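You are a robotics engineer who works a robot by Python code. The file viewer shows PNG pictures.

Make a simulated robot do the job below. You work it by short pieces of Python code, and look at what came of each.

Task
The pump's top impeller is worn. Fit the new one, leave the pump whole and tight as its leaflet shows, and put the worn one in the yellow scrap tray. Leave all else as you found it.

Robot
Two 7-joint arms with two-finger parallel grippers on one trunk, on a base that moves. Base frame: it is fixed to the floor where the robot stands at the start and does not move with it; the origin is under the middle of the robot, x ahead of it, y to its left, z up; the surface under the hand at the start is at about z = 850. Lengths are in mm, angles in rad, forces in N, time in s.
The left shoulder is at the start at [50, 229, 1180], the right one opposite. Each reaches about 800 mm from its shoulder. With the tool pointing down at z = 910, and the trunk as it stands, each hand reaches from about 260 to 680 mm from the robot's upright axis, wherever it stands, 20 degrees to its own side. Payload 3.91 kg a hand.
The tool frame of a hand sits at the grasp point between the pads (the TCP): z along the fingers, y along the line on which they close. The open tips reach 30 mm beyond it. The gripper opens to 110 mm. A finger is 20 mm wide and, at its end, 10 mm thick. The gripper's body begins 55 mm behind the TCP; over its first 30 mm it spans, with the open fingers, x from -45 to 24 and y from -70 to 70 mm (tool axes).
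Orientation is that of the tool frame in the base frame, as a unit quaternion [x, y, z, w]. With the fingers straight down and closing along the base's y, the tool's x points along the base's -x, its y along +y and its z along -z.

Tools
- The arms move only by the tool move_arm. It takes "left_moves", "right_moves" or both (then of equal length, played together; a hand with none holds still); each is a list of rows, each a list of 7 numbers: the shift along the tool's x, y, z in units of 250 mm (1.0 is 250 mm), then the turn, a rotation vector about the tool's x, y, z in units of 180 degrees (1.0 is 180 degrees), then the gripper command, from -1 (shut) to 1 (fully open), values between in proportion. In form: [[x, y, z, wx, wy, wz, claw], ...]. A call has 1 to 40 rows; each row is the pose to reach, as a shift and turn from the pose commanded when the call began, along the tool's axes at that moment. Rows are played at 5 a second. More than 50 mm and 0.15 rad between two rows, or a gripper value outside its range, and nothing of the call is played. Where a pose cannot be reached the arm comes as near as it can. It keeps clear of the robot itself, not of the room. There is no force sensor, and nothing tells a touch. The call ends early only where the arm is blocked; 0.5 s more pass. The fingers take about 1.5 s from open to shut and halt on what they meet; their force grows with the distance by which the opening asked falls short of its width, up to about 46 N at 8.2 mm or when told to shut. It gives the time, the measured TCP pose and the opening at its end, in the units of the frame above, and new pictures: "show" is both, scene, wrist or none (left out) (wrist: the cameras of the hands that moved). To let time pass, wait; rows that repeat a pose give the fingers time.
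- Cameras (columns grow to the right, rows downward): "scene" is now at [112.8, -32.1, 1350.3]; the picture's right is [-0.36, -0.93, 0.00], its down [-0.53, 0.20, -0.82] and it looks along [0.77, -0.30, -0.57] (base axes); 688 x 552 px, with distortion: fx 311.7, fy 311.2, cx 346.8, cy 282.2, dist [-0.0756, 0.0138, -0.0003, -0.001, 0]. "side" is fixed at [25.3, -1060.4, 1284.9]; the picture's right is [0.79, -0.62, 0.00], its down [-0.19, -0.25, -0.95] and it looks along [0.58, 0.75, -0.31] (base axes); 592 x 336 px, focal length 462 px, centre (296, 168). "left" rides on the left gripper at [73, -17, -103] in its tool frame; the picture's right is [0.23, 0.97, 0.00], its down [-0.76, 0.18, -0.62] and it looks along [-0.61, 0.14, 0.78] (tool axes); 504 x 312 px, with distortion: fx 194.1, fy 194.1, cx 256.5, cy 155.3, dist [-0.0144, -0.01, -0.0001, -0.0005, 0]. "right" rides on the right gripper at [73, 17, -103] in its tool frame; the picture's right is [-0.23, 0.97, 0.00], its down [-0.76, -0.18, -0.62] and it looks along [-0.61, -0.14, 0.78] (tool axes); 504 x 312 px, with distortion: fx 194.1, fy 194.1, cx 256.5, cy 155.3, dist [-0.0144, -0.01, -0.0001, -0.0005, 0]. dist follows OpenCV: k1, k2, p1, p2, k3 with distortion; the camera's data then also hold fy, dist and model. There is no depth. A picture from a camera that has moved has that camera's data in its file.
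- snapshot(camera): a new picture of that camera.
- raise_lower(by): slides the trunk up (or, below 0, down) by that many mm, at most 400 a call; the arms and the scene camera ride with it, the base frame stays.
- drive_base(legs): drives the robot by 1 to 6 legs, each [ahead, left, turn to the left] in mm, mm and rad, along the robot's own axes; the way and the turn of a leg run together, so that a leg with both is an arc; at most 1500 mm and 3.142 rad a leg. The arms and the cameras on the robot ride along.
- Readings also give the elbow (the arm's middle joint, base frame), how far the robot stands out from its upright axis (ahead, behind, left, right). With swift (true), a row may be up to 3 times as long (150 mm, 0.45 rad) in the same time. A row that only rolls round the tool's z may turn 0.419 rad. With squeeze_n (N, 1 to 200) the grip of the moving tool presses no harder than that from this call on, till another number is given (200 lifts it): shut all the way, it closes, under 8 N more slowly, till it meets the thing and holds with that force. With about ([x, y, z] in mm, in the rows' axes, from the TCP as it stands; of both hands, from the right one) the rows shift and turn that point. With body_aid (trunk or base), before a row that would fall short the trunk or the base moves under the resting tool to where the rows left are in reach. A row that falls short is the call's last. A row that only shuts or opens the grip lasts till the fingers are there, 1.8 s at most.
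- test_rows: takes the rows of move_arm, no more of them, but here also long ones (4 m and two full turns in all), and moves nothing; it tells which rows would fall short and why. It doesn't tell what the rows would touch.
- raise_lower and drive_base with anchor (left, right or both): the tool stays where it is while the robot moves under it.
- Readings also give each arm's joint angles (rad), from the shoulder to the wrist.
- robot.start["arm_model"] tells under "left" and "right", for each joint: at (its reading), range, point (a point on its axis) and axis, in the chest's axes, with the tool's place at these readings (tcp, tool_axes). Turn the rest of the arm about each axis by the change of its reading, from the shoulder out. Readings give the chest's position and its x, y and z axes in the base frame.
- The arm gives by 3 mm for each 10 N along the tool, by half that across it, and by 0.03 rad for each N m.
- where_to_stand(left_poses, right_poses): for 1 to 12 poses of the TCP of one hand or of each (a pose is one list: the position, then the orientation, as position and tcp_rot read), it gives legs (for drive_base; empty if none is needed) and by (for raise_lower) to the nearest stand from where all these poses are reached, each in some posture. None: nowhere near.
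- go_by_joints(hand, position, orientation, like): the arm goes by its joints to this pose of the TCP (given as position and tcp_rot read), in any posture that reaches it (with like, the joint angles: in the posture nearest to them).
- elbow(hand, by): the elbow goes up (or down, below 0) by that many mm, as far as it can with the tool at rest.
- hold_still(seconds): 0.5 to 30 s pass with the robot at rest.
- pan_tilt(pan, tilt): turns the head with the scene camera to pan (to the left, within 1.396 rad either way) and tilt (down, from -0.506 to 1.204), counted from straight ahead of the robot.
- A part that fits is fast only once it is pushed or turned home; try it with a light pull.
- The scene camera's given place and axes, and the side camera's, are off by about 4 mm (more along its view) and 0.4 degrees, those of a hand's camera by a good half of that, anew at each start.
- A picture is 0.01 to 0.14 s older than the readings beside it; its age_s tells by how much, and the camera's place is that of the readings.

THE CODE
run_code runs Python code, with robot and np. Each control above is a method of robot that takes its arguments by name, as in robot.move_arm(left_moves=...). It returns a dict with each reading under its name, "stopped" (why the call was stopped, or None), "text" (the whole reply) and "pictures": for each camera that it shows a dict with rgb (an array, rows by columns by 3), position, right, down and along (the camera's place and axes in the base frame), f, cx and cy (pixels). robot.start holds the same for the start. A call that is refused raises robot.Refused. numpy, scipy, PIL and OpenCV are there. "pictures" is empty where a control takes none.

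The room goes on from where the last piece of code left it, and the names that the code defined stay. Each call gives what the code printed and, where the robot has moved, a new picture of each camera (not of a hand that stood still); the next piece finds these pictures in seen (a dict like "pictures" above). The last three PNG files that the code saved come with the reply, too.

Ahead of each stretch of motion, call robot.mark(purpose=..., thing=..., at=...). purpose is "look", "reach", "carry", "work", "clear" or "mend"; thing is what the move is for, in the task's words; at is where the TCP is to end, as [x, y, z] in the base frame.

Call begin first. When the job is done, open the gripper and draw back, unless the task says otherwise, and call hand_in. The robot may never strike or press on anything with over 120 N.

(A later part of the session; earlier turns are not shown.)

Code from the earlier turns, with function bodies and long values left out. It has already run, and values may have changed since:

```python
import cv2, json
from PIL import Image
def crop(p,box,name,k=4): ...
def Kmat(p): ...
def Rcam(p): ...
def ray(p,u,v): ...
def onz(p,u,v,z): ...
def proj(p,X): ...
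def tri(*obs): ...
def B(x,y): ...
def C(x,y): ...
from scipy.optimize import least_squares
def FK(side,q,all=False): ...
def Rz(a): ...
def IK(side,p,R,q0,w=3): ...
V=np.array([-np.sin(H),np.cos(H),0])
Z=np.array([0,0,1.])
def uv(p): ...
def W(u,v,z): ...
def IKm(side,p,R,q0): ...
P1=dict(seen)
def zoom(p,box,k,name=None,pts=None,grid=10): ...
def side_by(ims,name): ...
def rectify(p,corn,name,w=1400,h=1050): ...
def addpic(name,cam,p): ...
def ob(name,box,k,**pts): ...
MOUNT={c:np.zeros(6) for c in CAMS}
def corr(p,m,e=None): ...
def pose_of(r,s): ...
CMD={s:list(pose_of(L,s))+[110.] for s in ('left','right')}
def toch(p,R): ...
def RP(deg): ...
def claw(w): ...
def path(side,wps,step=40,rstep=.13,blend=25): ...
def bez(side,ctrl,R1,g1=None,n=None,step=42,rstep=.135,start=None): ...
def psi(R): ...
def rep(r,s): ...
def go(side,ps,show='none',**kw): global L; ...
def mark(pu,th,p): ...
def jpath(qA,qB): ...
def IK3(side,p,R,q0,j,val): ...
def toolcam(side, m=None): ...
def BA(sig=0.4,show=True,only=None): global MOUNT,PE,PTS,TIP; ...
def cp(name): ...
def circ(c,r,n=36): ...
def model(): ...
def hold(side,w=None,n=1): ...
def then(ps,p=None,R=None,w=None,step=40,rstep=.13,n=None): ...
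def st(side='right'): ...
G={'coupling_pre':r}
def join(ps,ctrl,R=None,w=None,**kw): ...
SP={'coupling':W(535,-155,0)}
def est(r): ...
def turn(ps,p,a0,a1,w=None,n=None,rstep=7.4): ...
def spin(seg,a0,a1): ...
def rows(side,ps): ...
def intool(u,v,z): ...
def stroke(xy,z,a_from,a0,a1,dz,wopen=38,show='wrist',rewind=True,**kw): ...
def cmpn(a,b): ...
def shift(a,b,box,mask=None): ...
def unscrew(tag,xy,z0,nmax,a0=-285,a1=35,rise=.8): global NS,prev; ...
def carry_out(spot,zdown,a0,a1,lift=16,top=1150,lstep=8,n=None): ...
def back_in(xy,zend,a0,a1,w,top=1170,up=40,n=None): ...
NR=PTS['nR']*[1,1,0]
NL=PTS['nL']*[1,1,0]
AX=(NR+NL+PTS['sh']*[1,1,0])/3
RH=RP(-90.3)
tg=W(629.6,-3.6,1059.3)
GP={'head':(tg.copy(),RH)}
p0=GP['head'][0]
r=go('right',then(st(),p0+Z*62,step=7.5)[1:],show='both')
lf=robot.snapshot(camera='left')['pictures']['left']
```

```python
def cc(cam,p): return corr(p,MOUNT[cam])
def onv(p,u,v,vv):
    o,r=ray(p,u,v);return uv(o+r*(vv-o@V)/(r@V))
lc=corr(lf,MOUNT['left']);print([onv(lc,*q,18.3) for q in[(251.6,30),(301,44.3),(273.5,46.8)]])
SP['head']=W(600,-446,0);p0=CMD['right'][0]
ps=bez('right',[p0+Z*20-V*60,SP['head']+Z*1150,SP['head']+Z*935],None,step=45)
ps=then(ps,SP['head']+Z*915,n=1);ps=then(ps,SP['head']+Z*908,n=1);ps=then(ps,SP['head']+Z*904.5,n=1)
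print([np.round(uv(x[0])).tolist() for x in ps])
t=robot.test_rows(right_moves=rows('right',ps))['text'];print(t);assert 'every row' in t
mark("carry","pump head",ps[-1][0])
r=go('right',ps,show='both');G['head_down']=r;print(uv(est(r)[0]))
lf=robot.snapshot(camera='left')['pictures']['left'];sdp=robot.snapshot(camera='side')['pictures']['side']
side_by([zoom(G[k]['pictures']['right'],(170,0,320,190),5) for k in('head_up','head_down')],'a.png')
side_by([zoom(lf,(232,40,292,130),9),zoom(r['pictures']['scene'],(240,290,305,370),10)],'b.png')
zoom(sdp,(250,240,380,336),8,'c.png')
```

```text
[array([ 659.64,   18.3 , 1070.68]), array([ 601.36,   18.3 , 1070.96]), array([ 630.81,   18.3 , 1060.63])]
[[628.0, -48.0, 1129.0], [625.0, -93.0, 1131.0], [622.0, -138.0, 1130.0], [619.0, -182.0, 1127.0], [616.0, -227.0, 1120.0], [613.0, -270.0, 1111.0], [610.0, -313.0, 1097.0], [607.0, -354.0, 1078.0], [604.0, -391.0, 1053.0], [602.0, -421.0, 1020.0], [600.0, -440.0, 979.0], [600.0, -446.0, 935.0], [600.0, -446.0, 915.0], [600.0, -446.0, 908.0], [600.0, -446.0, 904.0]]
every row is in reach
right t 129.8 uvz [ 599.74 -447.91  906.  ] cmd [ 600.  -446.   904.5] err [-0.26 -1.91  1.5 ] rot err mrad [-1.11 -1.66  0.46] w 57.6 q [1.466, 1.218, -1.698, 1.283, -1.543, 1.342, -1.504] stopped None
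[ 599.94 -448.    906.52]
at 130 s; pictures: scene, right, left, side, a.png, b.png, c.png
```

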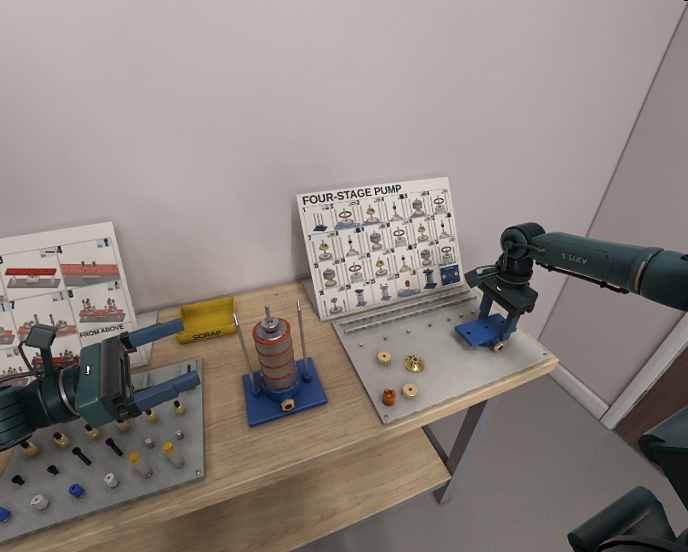

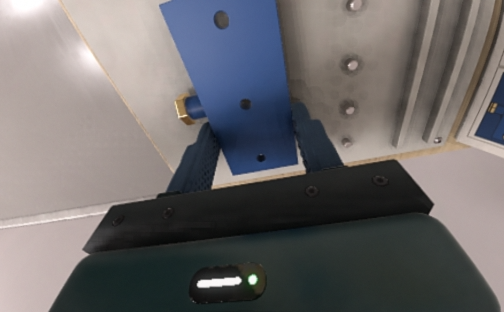

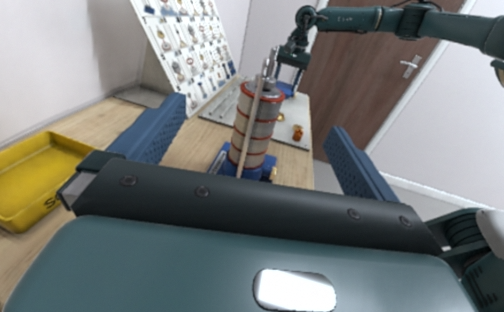

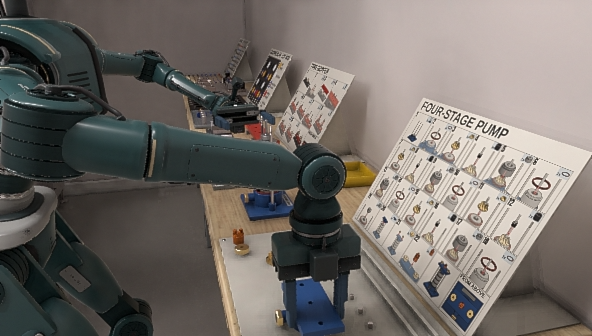

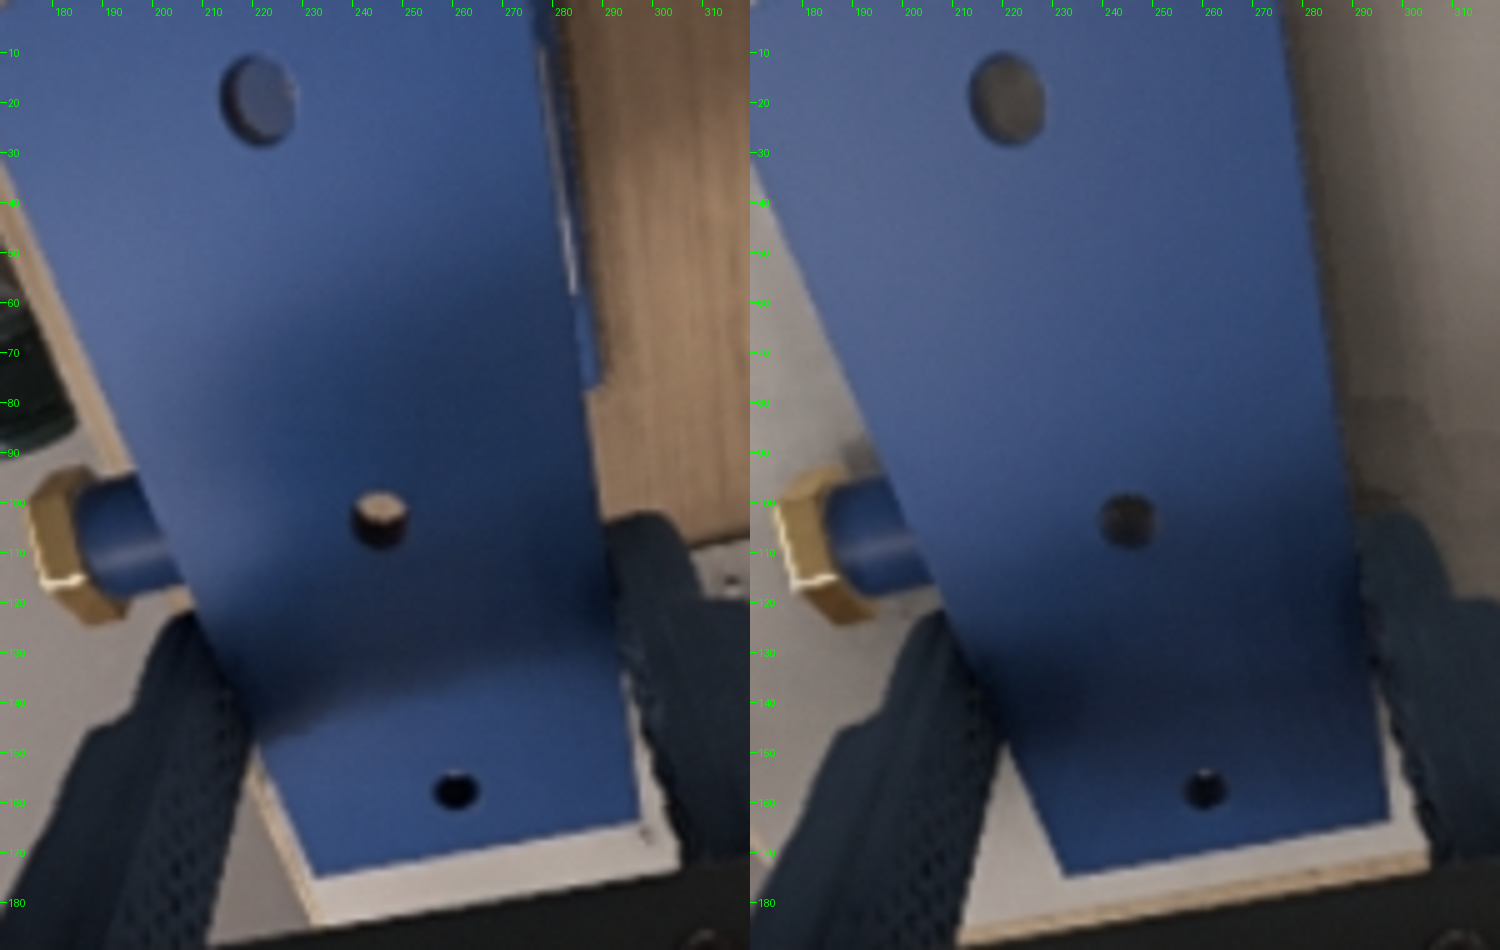

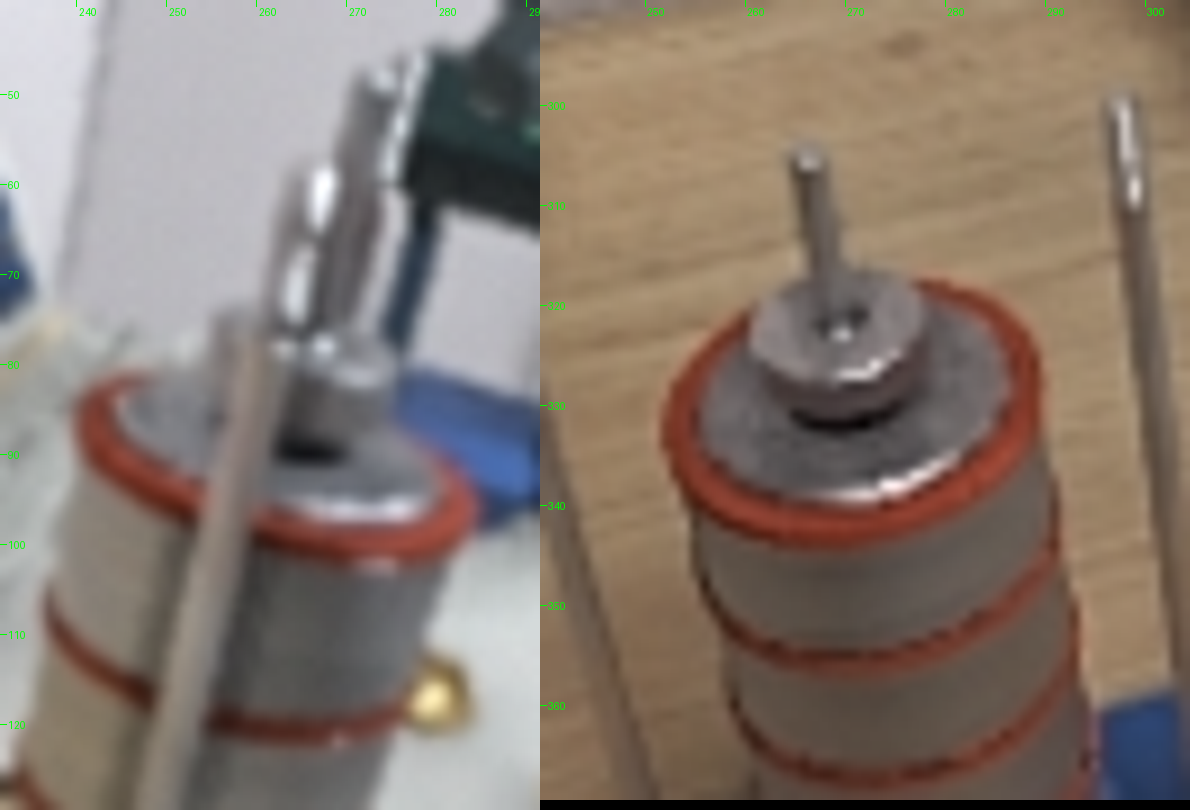

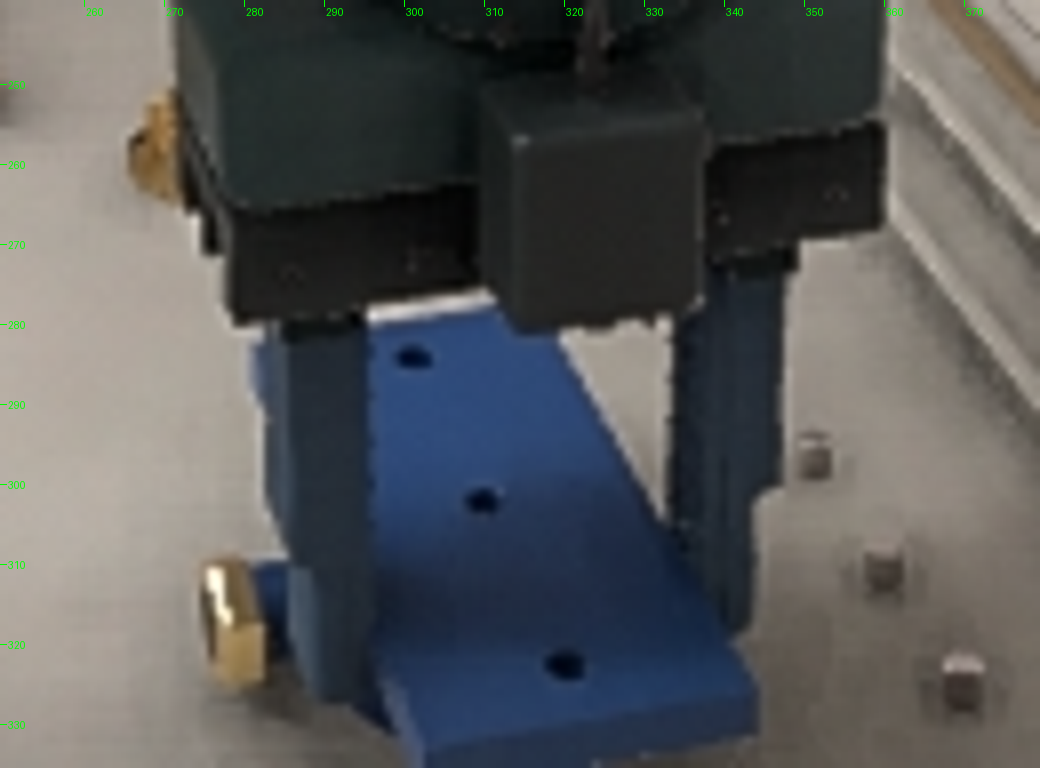

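```python
r=G['head_down'];P9={'left':lf,'scene':r['pictures']['scene'],'side':sdp}
def align(cam,p,marks):
    """correct a picture's pose by known points: {name:(u,v)}"""
    c0=corr(p,MOUNT[cam]);X=np.array([PTS[n] for n in marks]);o=np.array(list(marks.values()))
    es=np.array([.7,.7,.7,.0015,.0015,.0015])
    f=lambda e:np.r_[e,((proj(corr(p,MOUNT[cam],e*es),X)-o)/.3).ravel()]
    return corr(p,MOUNT[cam],least_squares(f,np.zeros(6)).x*es)
cs=align('scene',P9['scene'],dict(sh=(266.1,304.9),nR=(297.5,299.8)))
cl=align('left',P9['left'],dict(sh=(273.7,47.9),nL=(266.3,58.2)))
m=np.vstack([circ(AX+Z*z,rr,36) for z,rr in[(1030,13),(1020,13),(1014.5,23),(1010,29.5)]])
side_by([zoom(P9['left'],(232,40,292,110),12,pts=proj(cl,m)),zoom(P9['scene'],(245,295,300,360),12,pts=proj(cs,m))],'b.png')
```

```text
at 130 s; pictures: b.png
```

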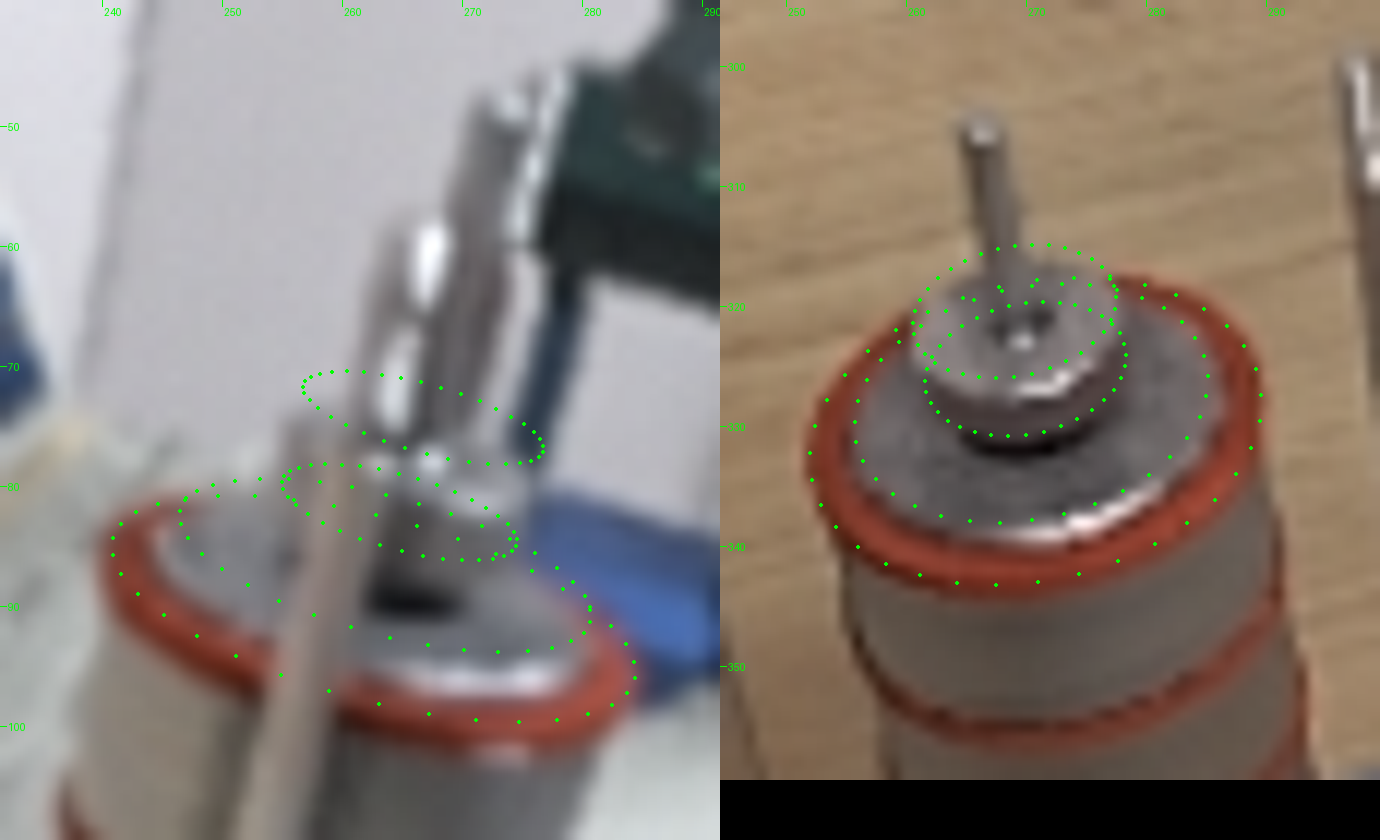

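```python
mark("clear","pump head",CMD['right'][0]+Z*40)
r=go('right',hold('right',70),show='wrist');G['head_rel']=r;print(uv(est(r)[0]))
side_by([zoom(G[k]['pictures']['right'],(170,0,320,190),5) for k in('head_down','head_rel')],'a.png')
p0=CMD['right'][0];xyA=AX+W(-.3,.3,0)
ps=then(st(),p0+Z*36,step=18)
ps=join(ps,[p0*[1,1,0]+Z*1110,xyA+Z*1190,xyA+Z*1095],RP(-90),40,step=46);ps=then(ps,xyA+Z*1075,n=1)[1:]
print([np.round(uv(x[0])).tolist() for x in ps[2:]])
mark("reach","bearing",ps[-1][0])
r=go('right',ps,show='both');G['brg_hover']=r;print(uv(est(r)[0]))
c=cc('right',r['pictures']['right'])
m=np.vstack([circ(AX+Z*z,rr,36) for z,rr in[(1026.5,13),(1018,13),(1012.5,24),(1009,29.5)]]+[PTS['sh'],PTS['nL'],PTS['nR']])
side_by([zoom(r['pictures']['right'],(200,40,310,180),7),zoom(r['pictures']['right'],(200,40,310,180),7,pts=proj(c,m))],'b.png')
```

```text
right t 130.4 uvz [ 600.29 -447.14  903.9 ] cmd [ 600.  -446.   904.5] err [ 0.29 -1.14 -0.6 ] rot err mrad [-1.11 -1.66  1.56] w 69.7 q [1.463, 1.216, -1.7, 1.283, -1.543, 1.337, -1.504] stopped None
[ 600.27 -446.44  904.36]
[[601.0, -436.0, 982.0], [602.0, -411.0, 1018.0], [604.0, -379.0, 1046.0], [607.0, -342.0, 1069.0], [609.0, -303.0, 1087.0], [612.0, -263.0, 1103.0], [614.0, -221.0, 1115.0], [617.0, -179.0, 1125.0], [620.0, -136.0, 1132.0], [623.0, -93.0, 1135.0], [625.0, -50.0, 1134.0], [628.0, -8.0, 1126.0], [630.0, 19.0, 1095.0], [630.0, 19.0, 1075.0]]
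right t 134.2 uvz [ 630.     18.23 1074.2 ] cmd [ 629.68   18.69 1075.  ] err [ 0.32 -0.46 -0.8 ] rot err mrad [ 5.55  1.11 -6.45] w 40.3 q [1.742, 0.323, -1.553, 1.421, -1.415, 1.663, -0.463] stopped None
[ 630.76   18.46 1075.19]
at 134 s; pictures: scene, right, side, a.png, b.png
```

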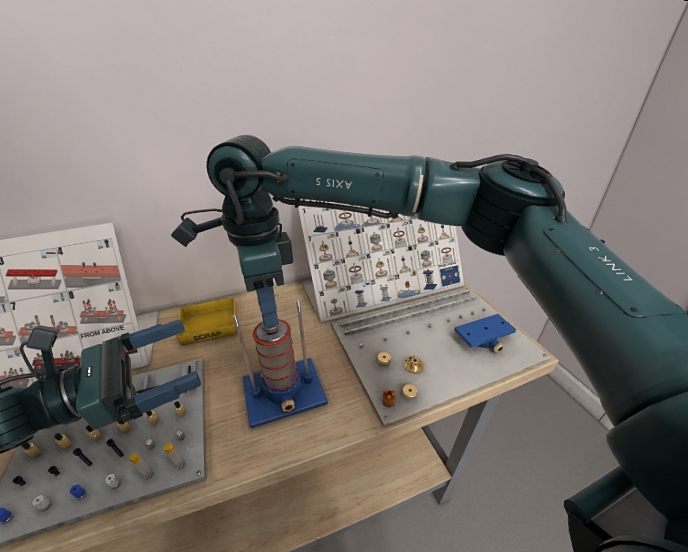

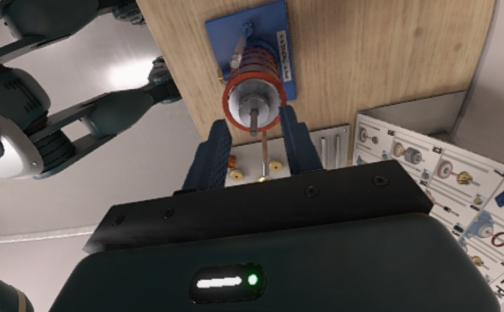

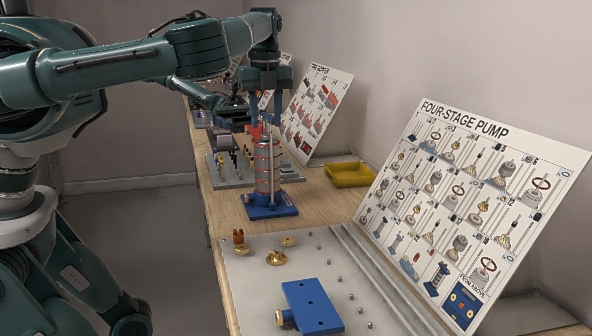

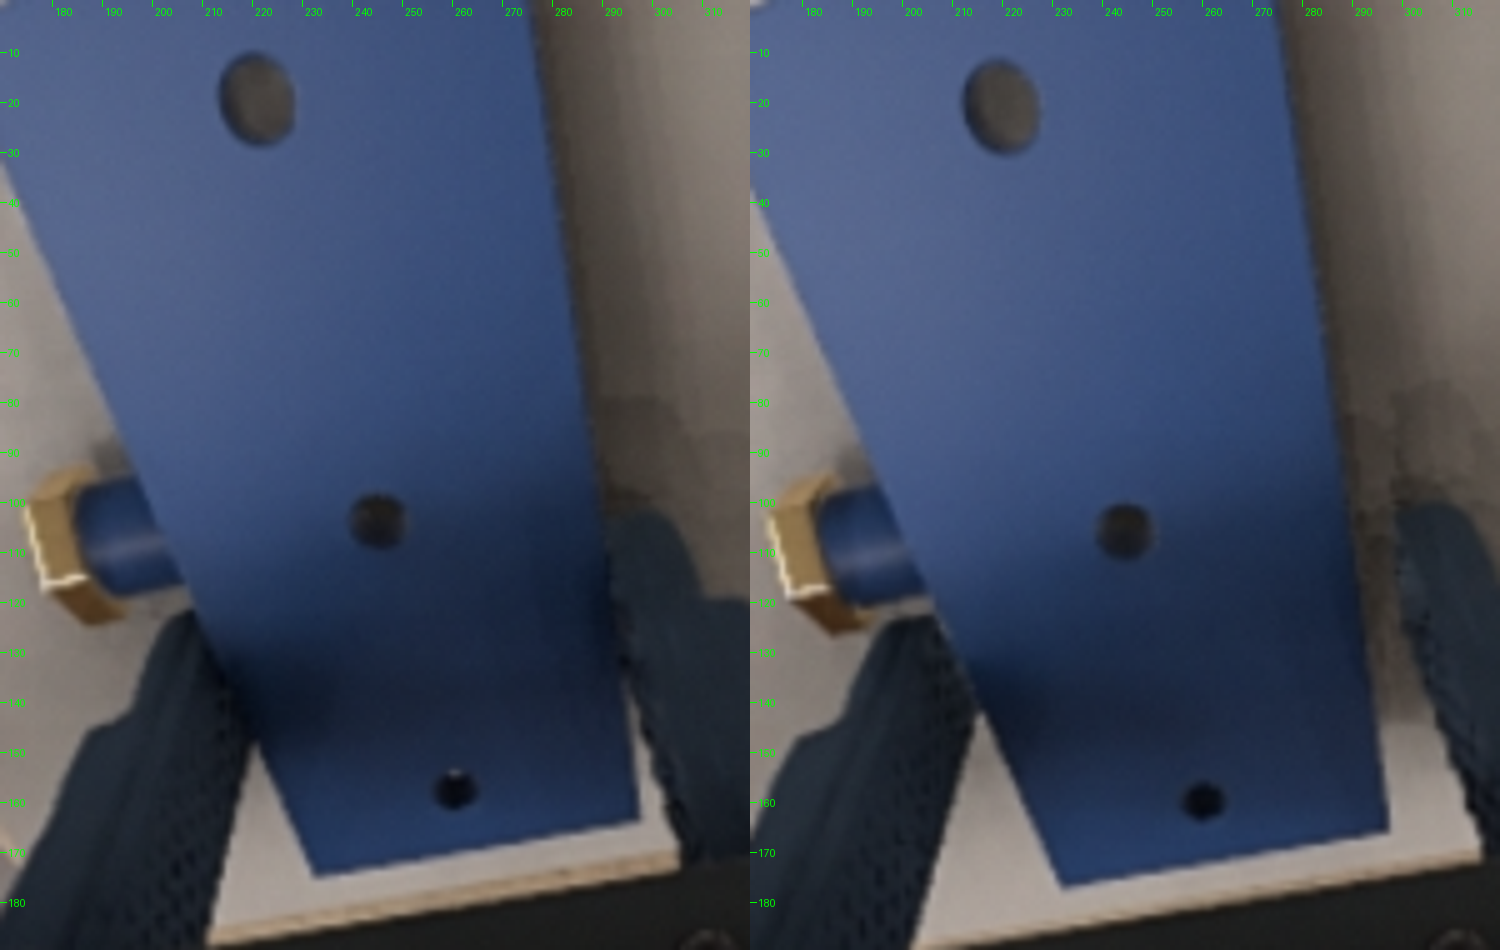

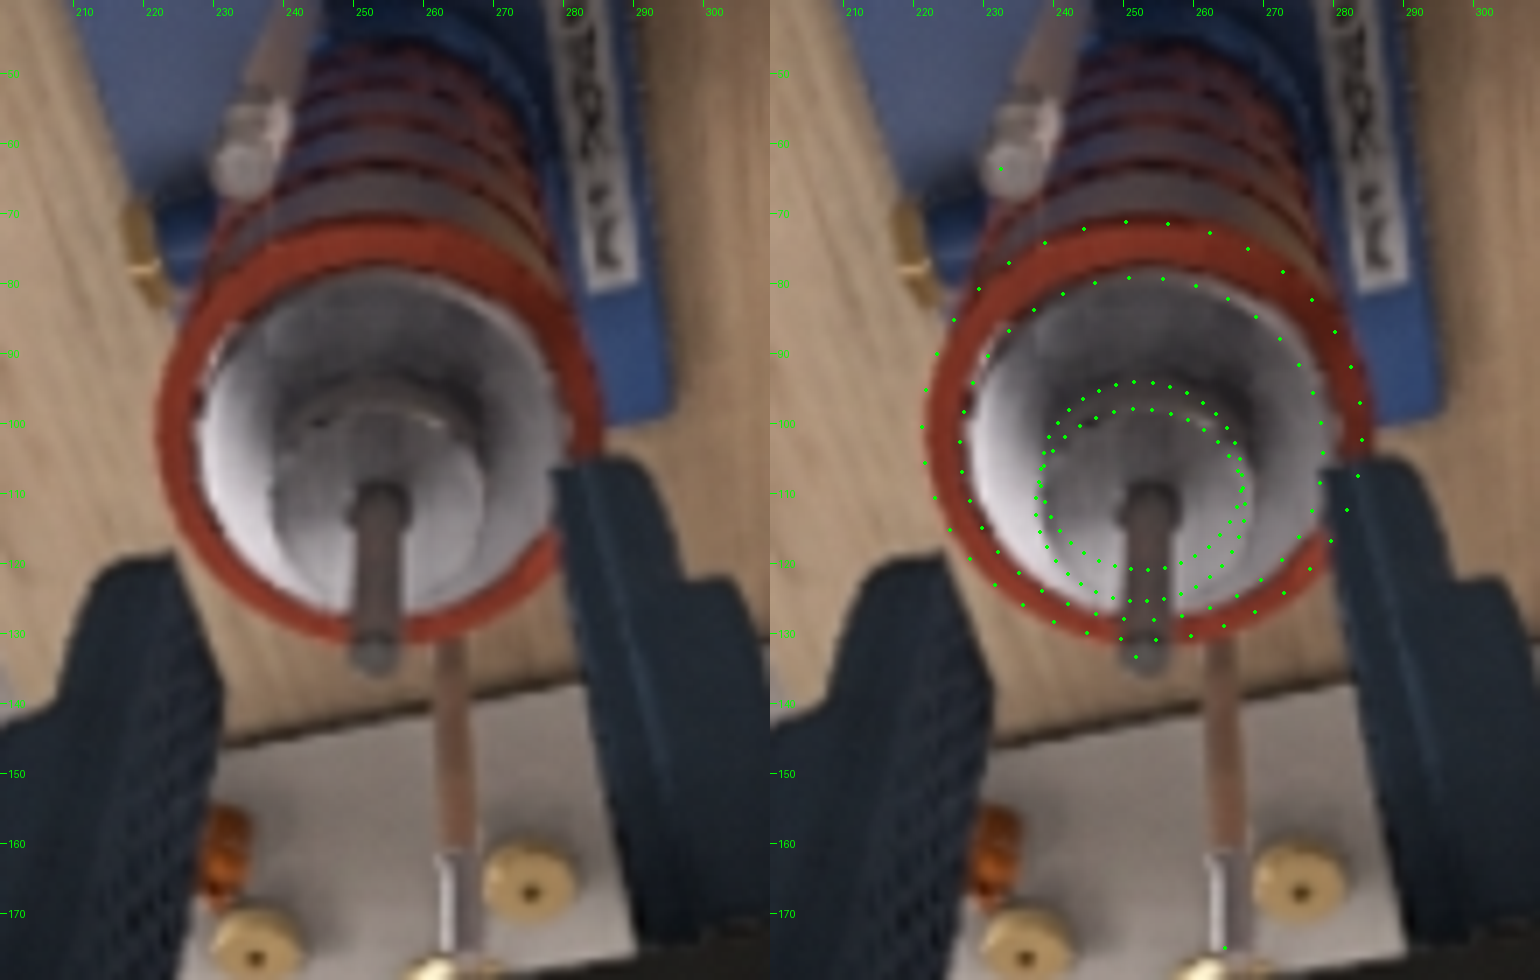

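```python
tg=xyA+Z*1050;GP['brg']=(tg.copy(),RP(-90))
r=go('right',then(st(),tg,w=36,step=12.5)[1:],show='wrist');G['brg_pre']=r;print(uv(est(r)[0]))
r=go('right',hold('right',0),show='wrist');G['brg_grip']=r;print(uv(est(r)[0]))
lf0=robot.snapshot(camera='left')['pictures']['left']
mark("work","bearing",tg+Z*12)
r=go('right',then(st(),tg+Z*12,step=3)[1:],show='both');G['brg_pull']=r;print(uv(est(r)[0]))
lf=robot.snapshot(camera='left')['pictures']['left']
side_by([zoom(G[k]['pictures']['right'],(210,70,300,170),6) for k in('brg_pre','brg_grip','brg_pull')],'a.png')
side_by([zoom(p,(232,30,302,120),9) for p in(lf0,lf)],'b.png')
```

```text
right t 135.2 uvz [ 628.96   16.82 1051.  ] cmd [ 629.68   18.69 1050.  ] err [-0.72 -1.87  1.  ] rot err mrad [ 5.55  1.11 -6.45] w 36.4 q [1.705, 0.33, -1.574, 1.442, -1.447, 1.623, -0.456] stopped None
[ 629.9    17.77 1051.22]
right t 136.0 uvz [ 628.96   16.82 1051.  ] cmd [ 629.68   18.69 1050.  ] err [-0.72 -1.87  1.  ] rot err mrad [ 6.66  2.77 -6.45] w 25.6 q [1.705, 0.33, -1.574, 1.44, -1.447, 1.625, -0.456] stopped None
[ 629.85   17.8  1051.21]
right t 137.3 uvz [ 630.09   16.97 1053.4 ] cmd [ 629.68   18.69 1062.  ] err [ 0.41 -1.72 -8.6 ] rot err mrad [-0.    7.21 -6.45] w 25.7 q [1.709, 0.326, -1.571, 1.438, -1.442, 1.634, -0.454] stopped None
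[ 630.28   17.92 1053.23]
at 137 s; pictures: scene, right, left, side, a.png, b.png
```

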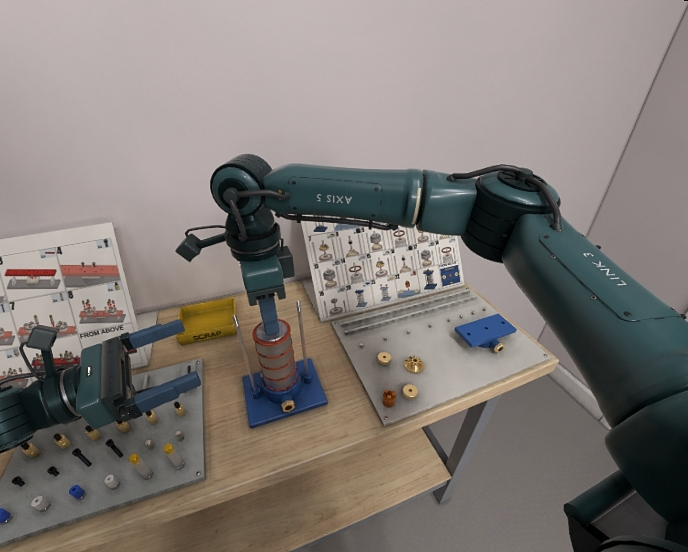

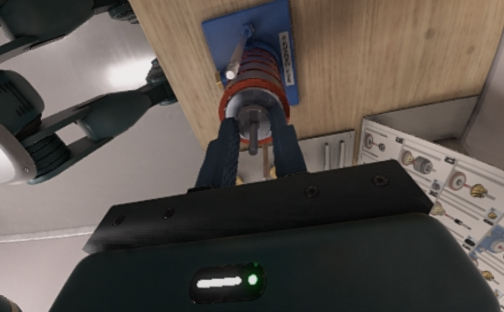

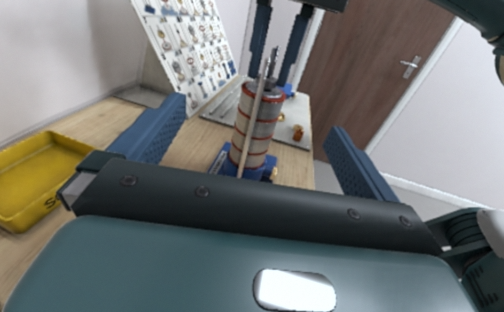

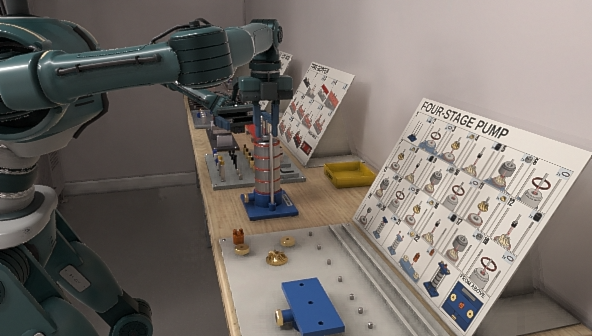

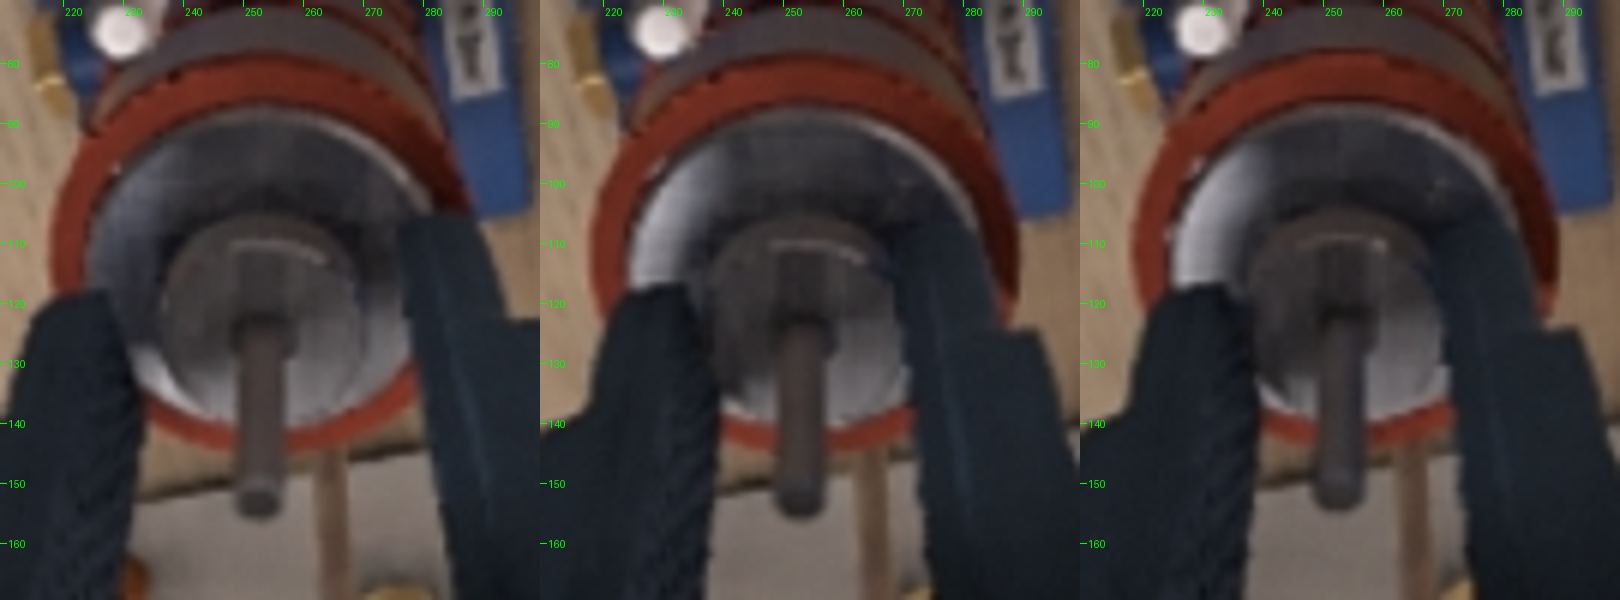

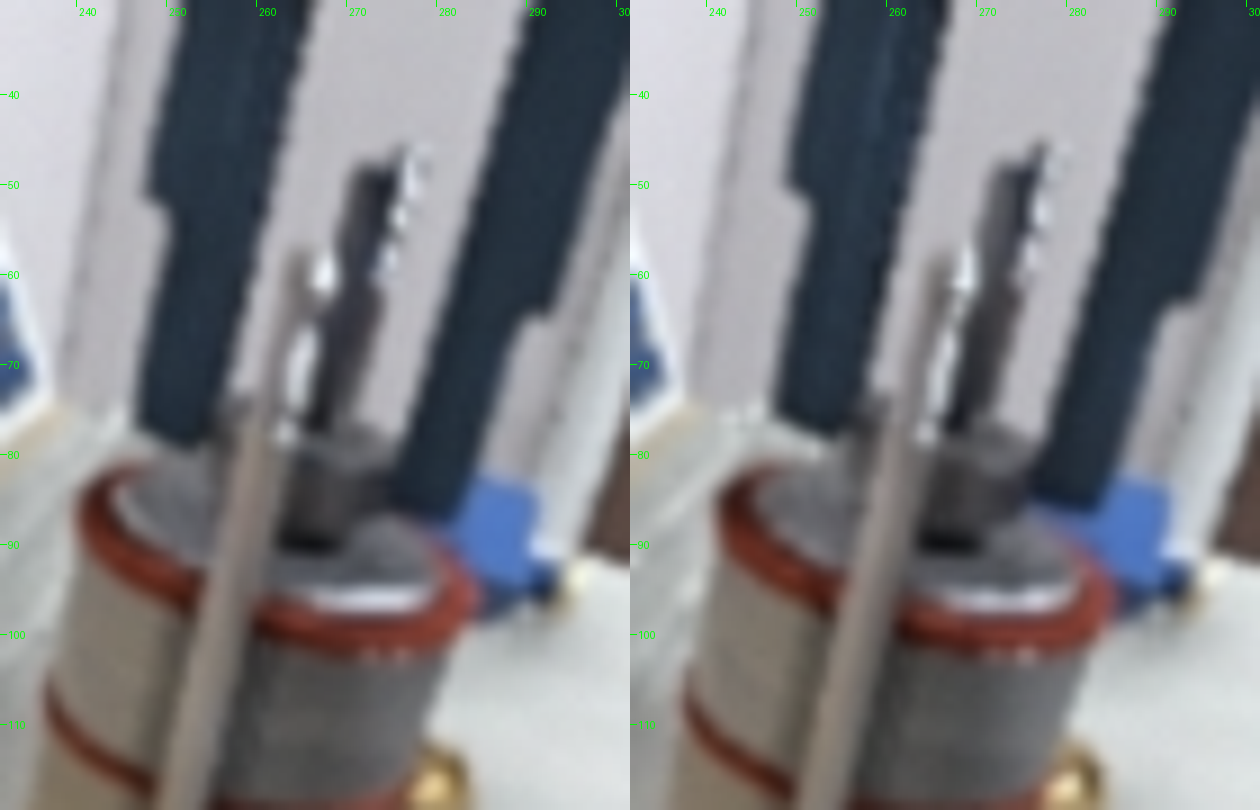

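```python
a=G['brg_grip']['pictures']['right']['rgb'];b=G['brg_pull']['pictures']['right']['rgb']
b2=robot.snapshot(camera='right')['pictures']['right']['rgb']
for nm,box in dict(rim=(243,102,263,114),oring=(235,74,270,90),tip=(246,146,260,158),rod=(222,68,238,82)).items(): print(nm,shift(a,b,box),shift(b,b2,box))
tc=toolcam('right',MOUNT['right'])
for z in(24.5,42,-10,-5): print(z,proj(tc,[[13 if z==24.5 else 0,0,z+1]])-proj(tc,[[13 if z==24.5 else 0,0,z]]))
def gam(p,g=.55): return (255*(p['rgb']/255.)**g).astype(np.uint8)
side_by([zoom(gam(G[k]['pictures']['right']),(230,95,280,160),12) for k in('brg_grip','brg_pull')],'a.png')
side_by([zoom(gam(p),(245,65,290,100),16) for p in(lf0,lf)],'b.png')
```

```text
rim [-0.46 -1.  ] [0.01 0.01]
oring [-0.08 -0.65] [-0.02  0.  ]
tip [-0.22 -1.25] [-0.   -0.02]
rod [ 0.14 -0.45] [-0.   -0.01]
24.5 [[ 0.03 -0.61]]
42 [[ 0.01 -0.55]]
-10 [[ 0.02 -0.98]]
-5 [[ 0.02 -0.92]]
at 137 s; pictures: a.png, b.png
```

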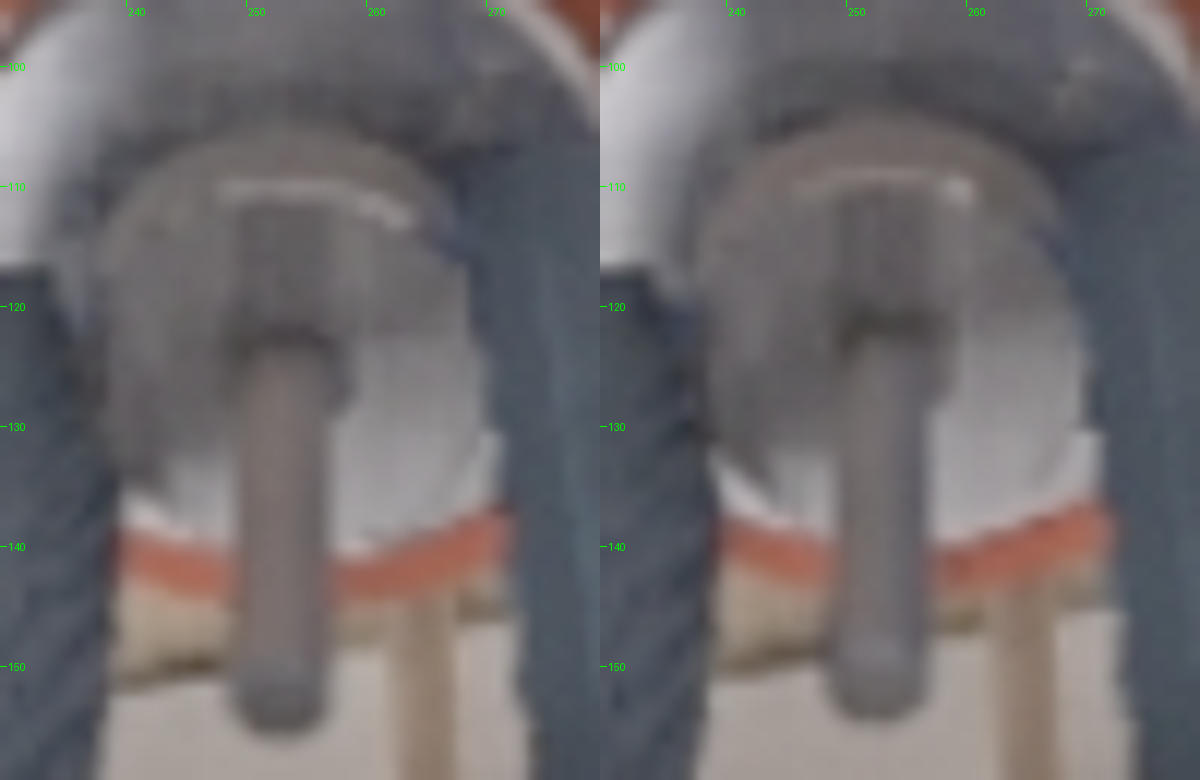

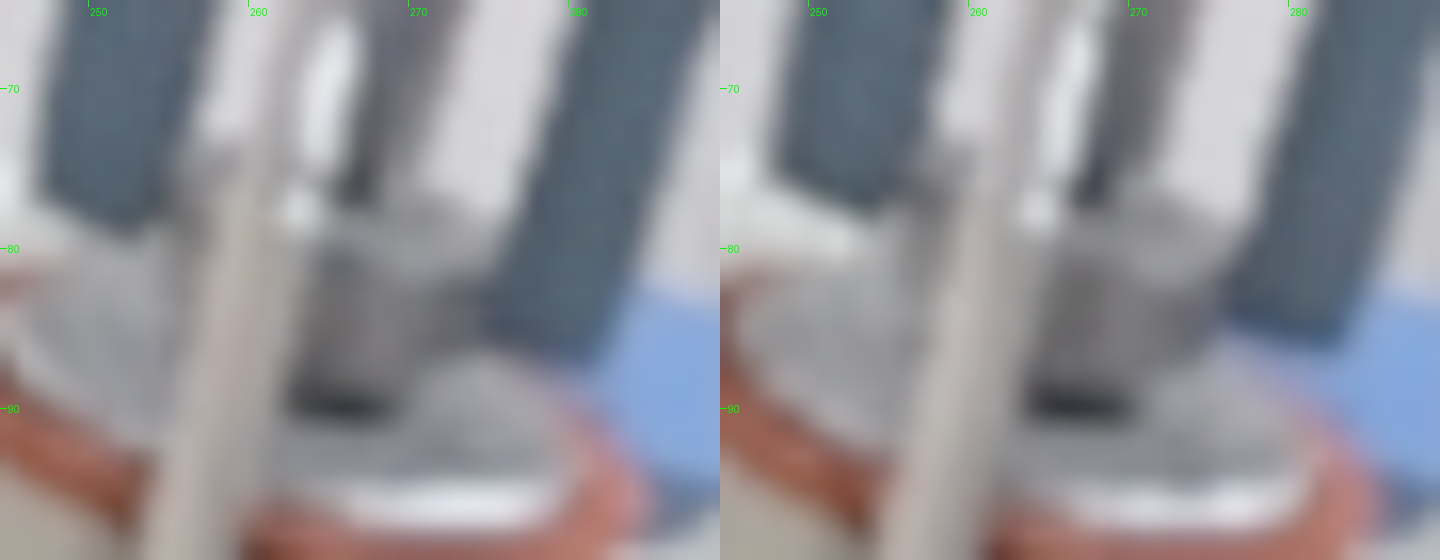

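```python
tg=CMD['right'][0]+Z*4.5
r=go('right',then(st(),tg,step=1.5)[1:],show='both');G['brg_pull2']=r;print(uv(est(r)[0]))
lf2=robot.snapshot(camera='left')['pictures']['left']
side_by([zoom(gam(G[k]['pictures']['right']),(220,85,290,160),9) for k in('brg_pull','brg_pull2')],'a.png')
side_by([zoom(gam(p),(240,45,295,105),12) for p in(lf,lf2)],'b.png')
```

```text
right t 138.1 uvz [ 631.06   20.62 1070.2 ] cmd [ 629.68   18.69 1066.5 ] err [1.38 1.93 3.7 ] rot err mrad [ 8.88 -1.11 -3.67] w 5.6 q [1.731, 0.323, -1.555, 1.429, -1.428, 1.649, -0.456] stopped None
[ 630.83   20.8  1070.11]
at 138 s; pictures: scene, right, left, side, a.png, b.png
```

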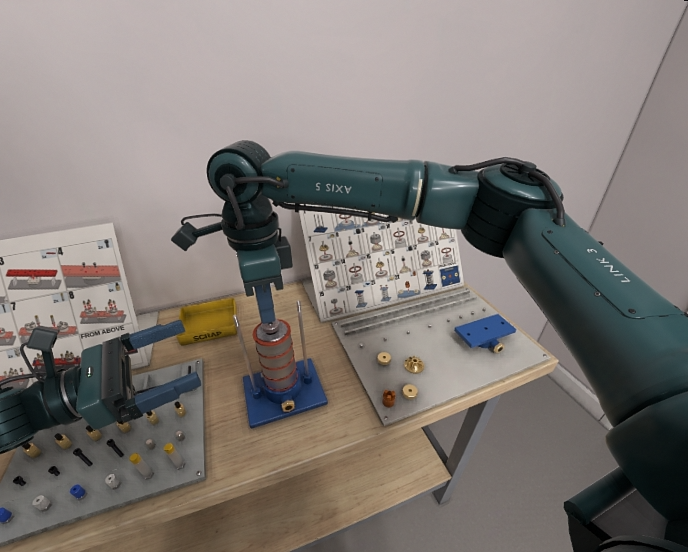

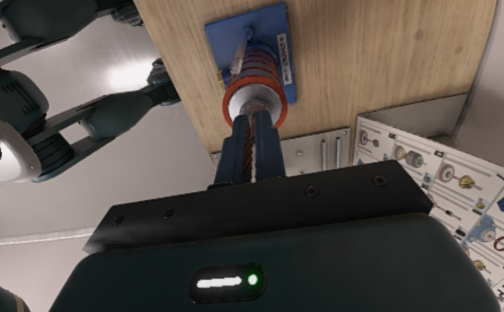

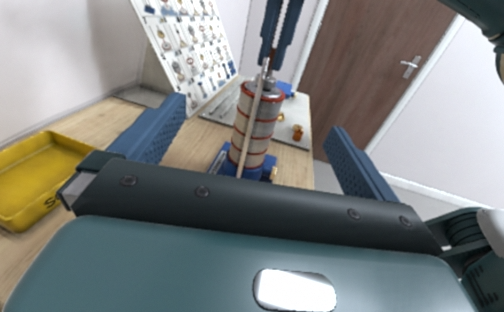

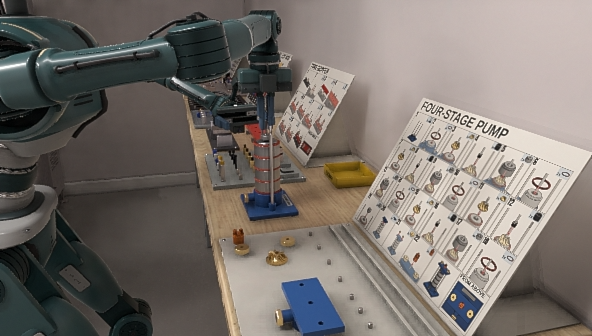

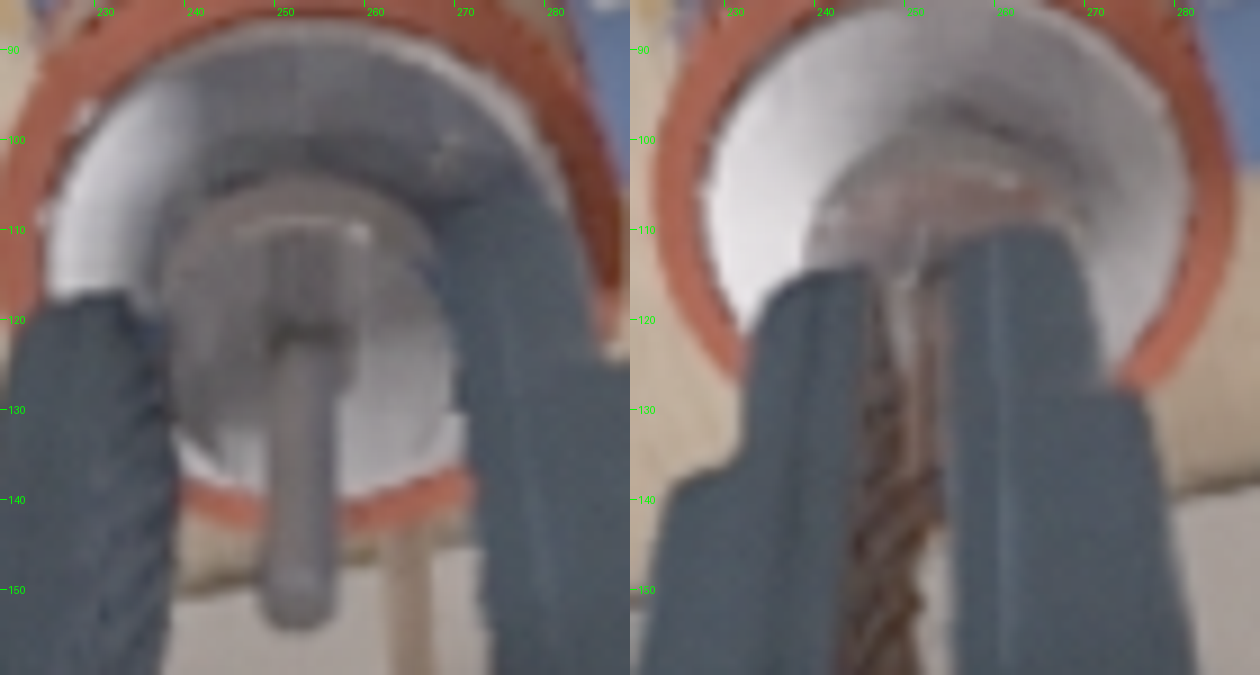

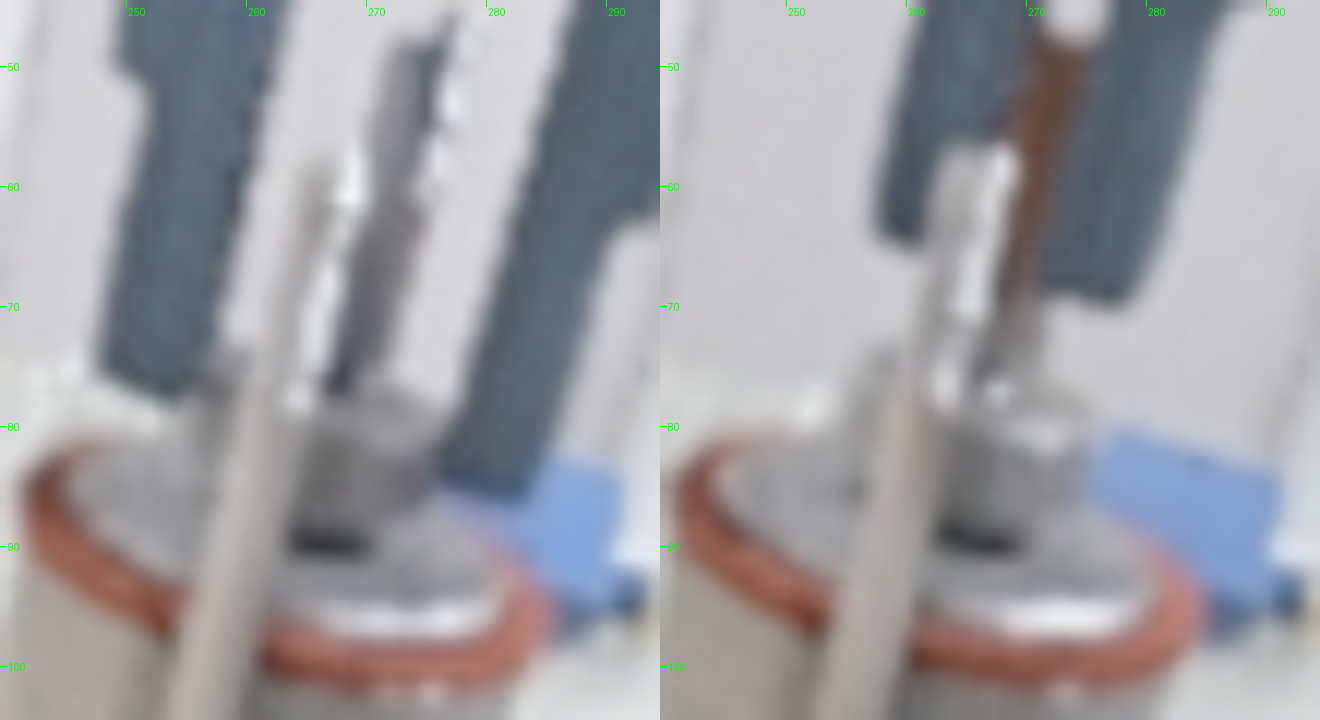

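```python
cs1=cp('scene1');sd0=cp('side0')
# leaflet corners
TLc=tri((cs1,290+45/7-.5,170+176/7-.5),(sd0,423.3,97.5));TRc=tri((cs1,290+1105/7-.5,170+50/7-.5),(cp('scene0'),390+833/5,170+55/5));BLc=tri((cs1,290+215/7-.5,170+1055/7-.5),(sd0,352,218))
print([(uv(a),b) for a,b in(TLc,BLc)])
TL,BLf=TLc[0],BLc[0]
def leaf(c,rgb,x0,x1,y0,y1,k=8):
    dn=BLf-TL;dn=dn-V*(dn@V);Ln=np.linalg.norm(dn);dn/=Ln
    xx,yy=np.meshgrid(np.arange(x0,x1,1/k),np.arange(y0,y1,1/k))
    X=BLf+xx.reshape(-1,1)*(-V)+yy.reshape(-1,1)*dn
    m=proj(c,X).reshape(*xx.shape,2).astype(np.float32)
    return Image.fromarray(cv2.remap(rgb,m[...,0],m[...,1],cv2.INTER_CUBIC))
ims=[]
for k in('nR_t2','nL_s1','brg_pre','nL_down','nR_pre'):
    p=G[k]['pictures']['right'];ims.append(leaf(cc('right',p),p['rgb'],0,260,-125,0,3))
o=Image.new('RGB',(1560,1125))
for i,im in enumerate(ims): o.paste(im,((i%2)*780,(i//2)*375))
o.paste(leaf(cs1,P1['scene']['rgb'],0,260,-125,0,3),(780,750))
o.save('a.png')
```

```text
[(array([ 942.  , -107.25, 1115.8 ]), [0.05, 0.05]), (array([ 792.86, -105.51,  857.59]), [0.1, 0.1])]
at 138 s; pictures: a.png
```

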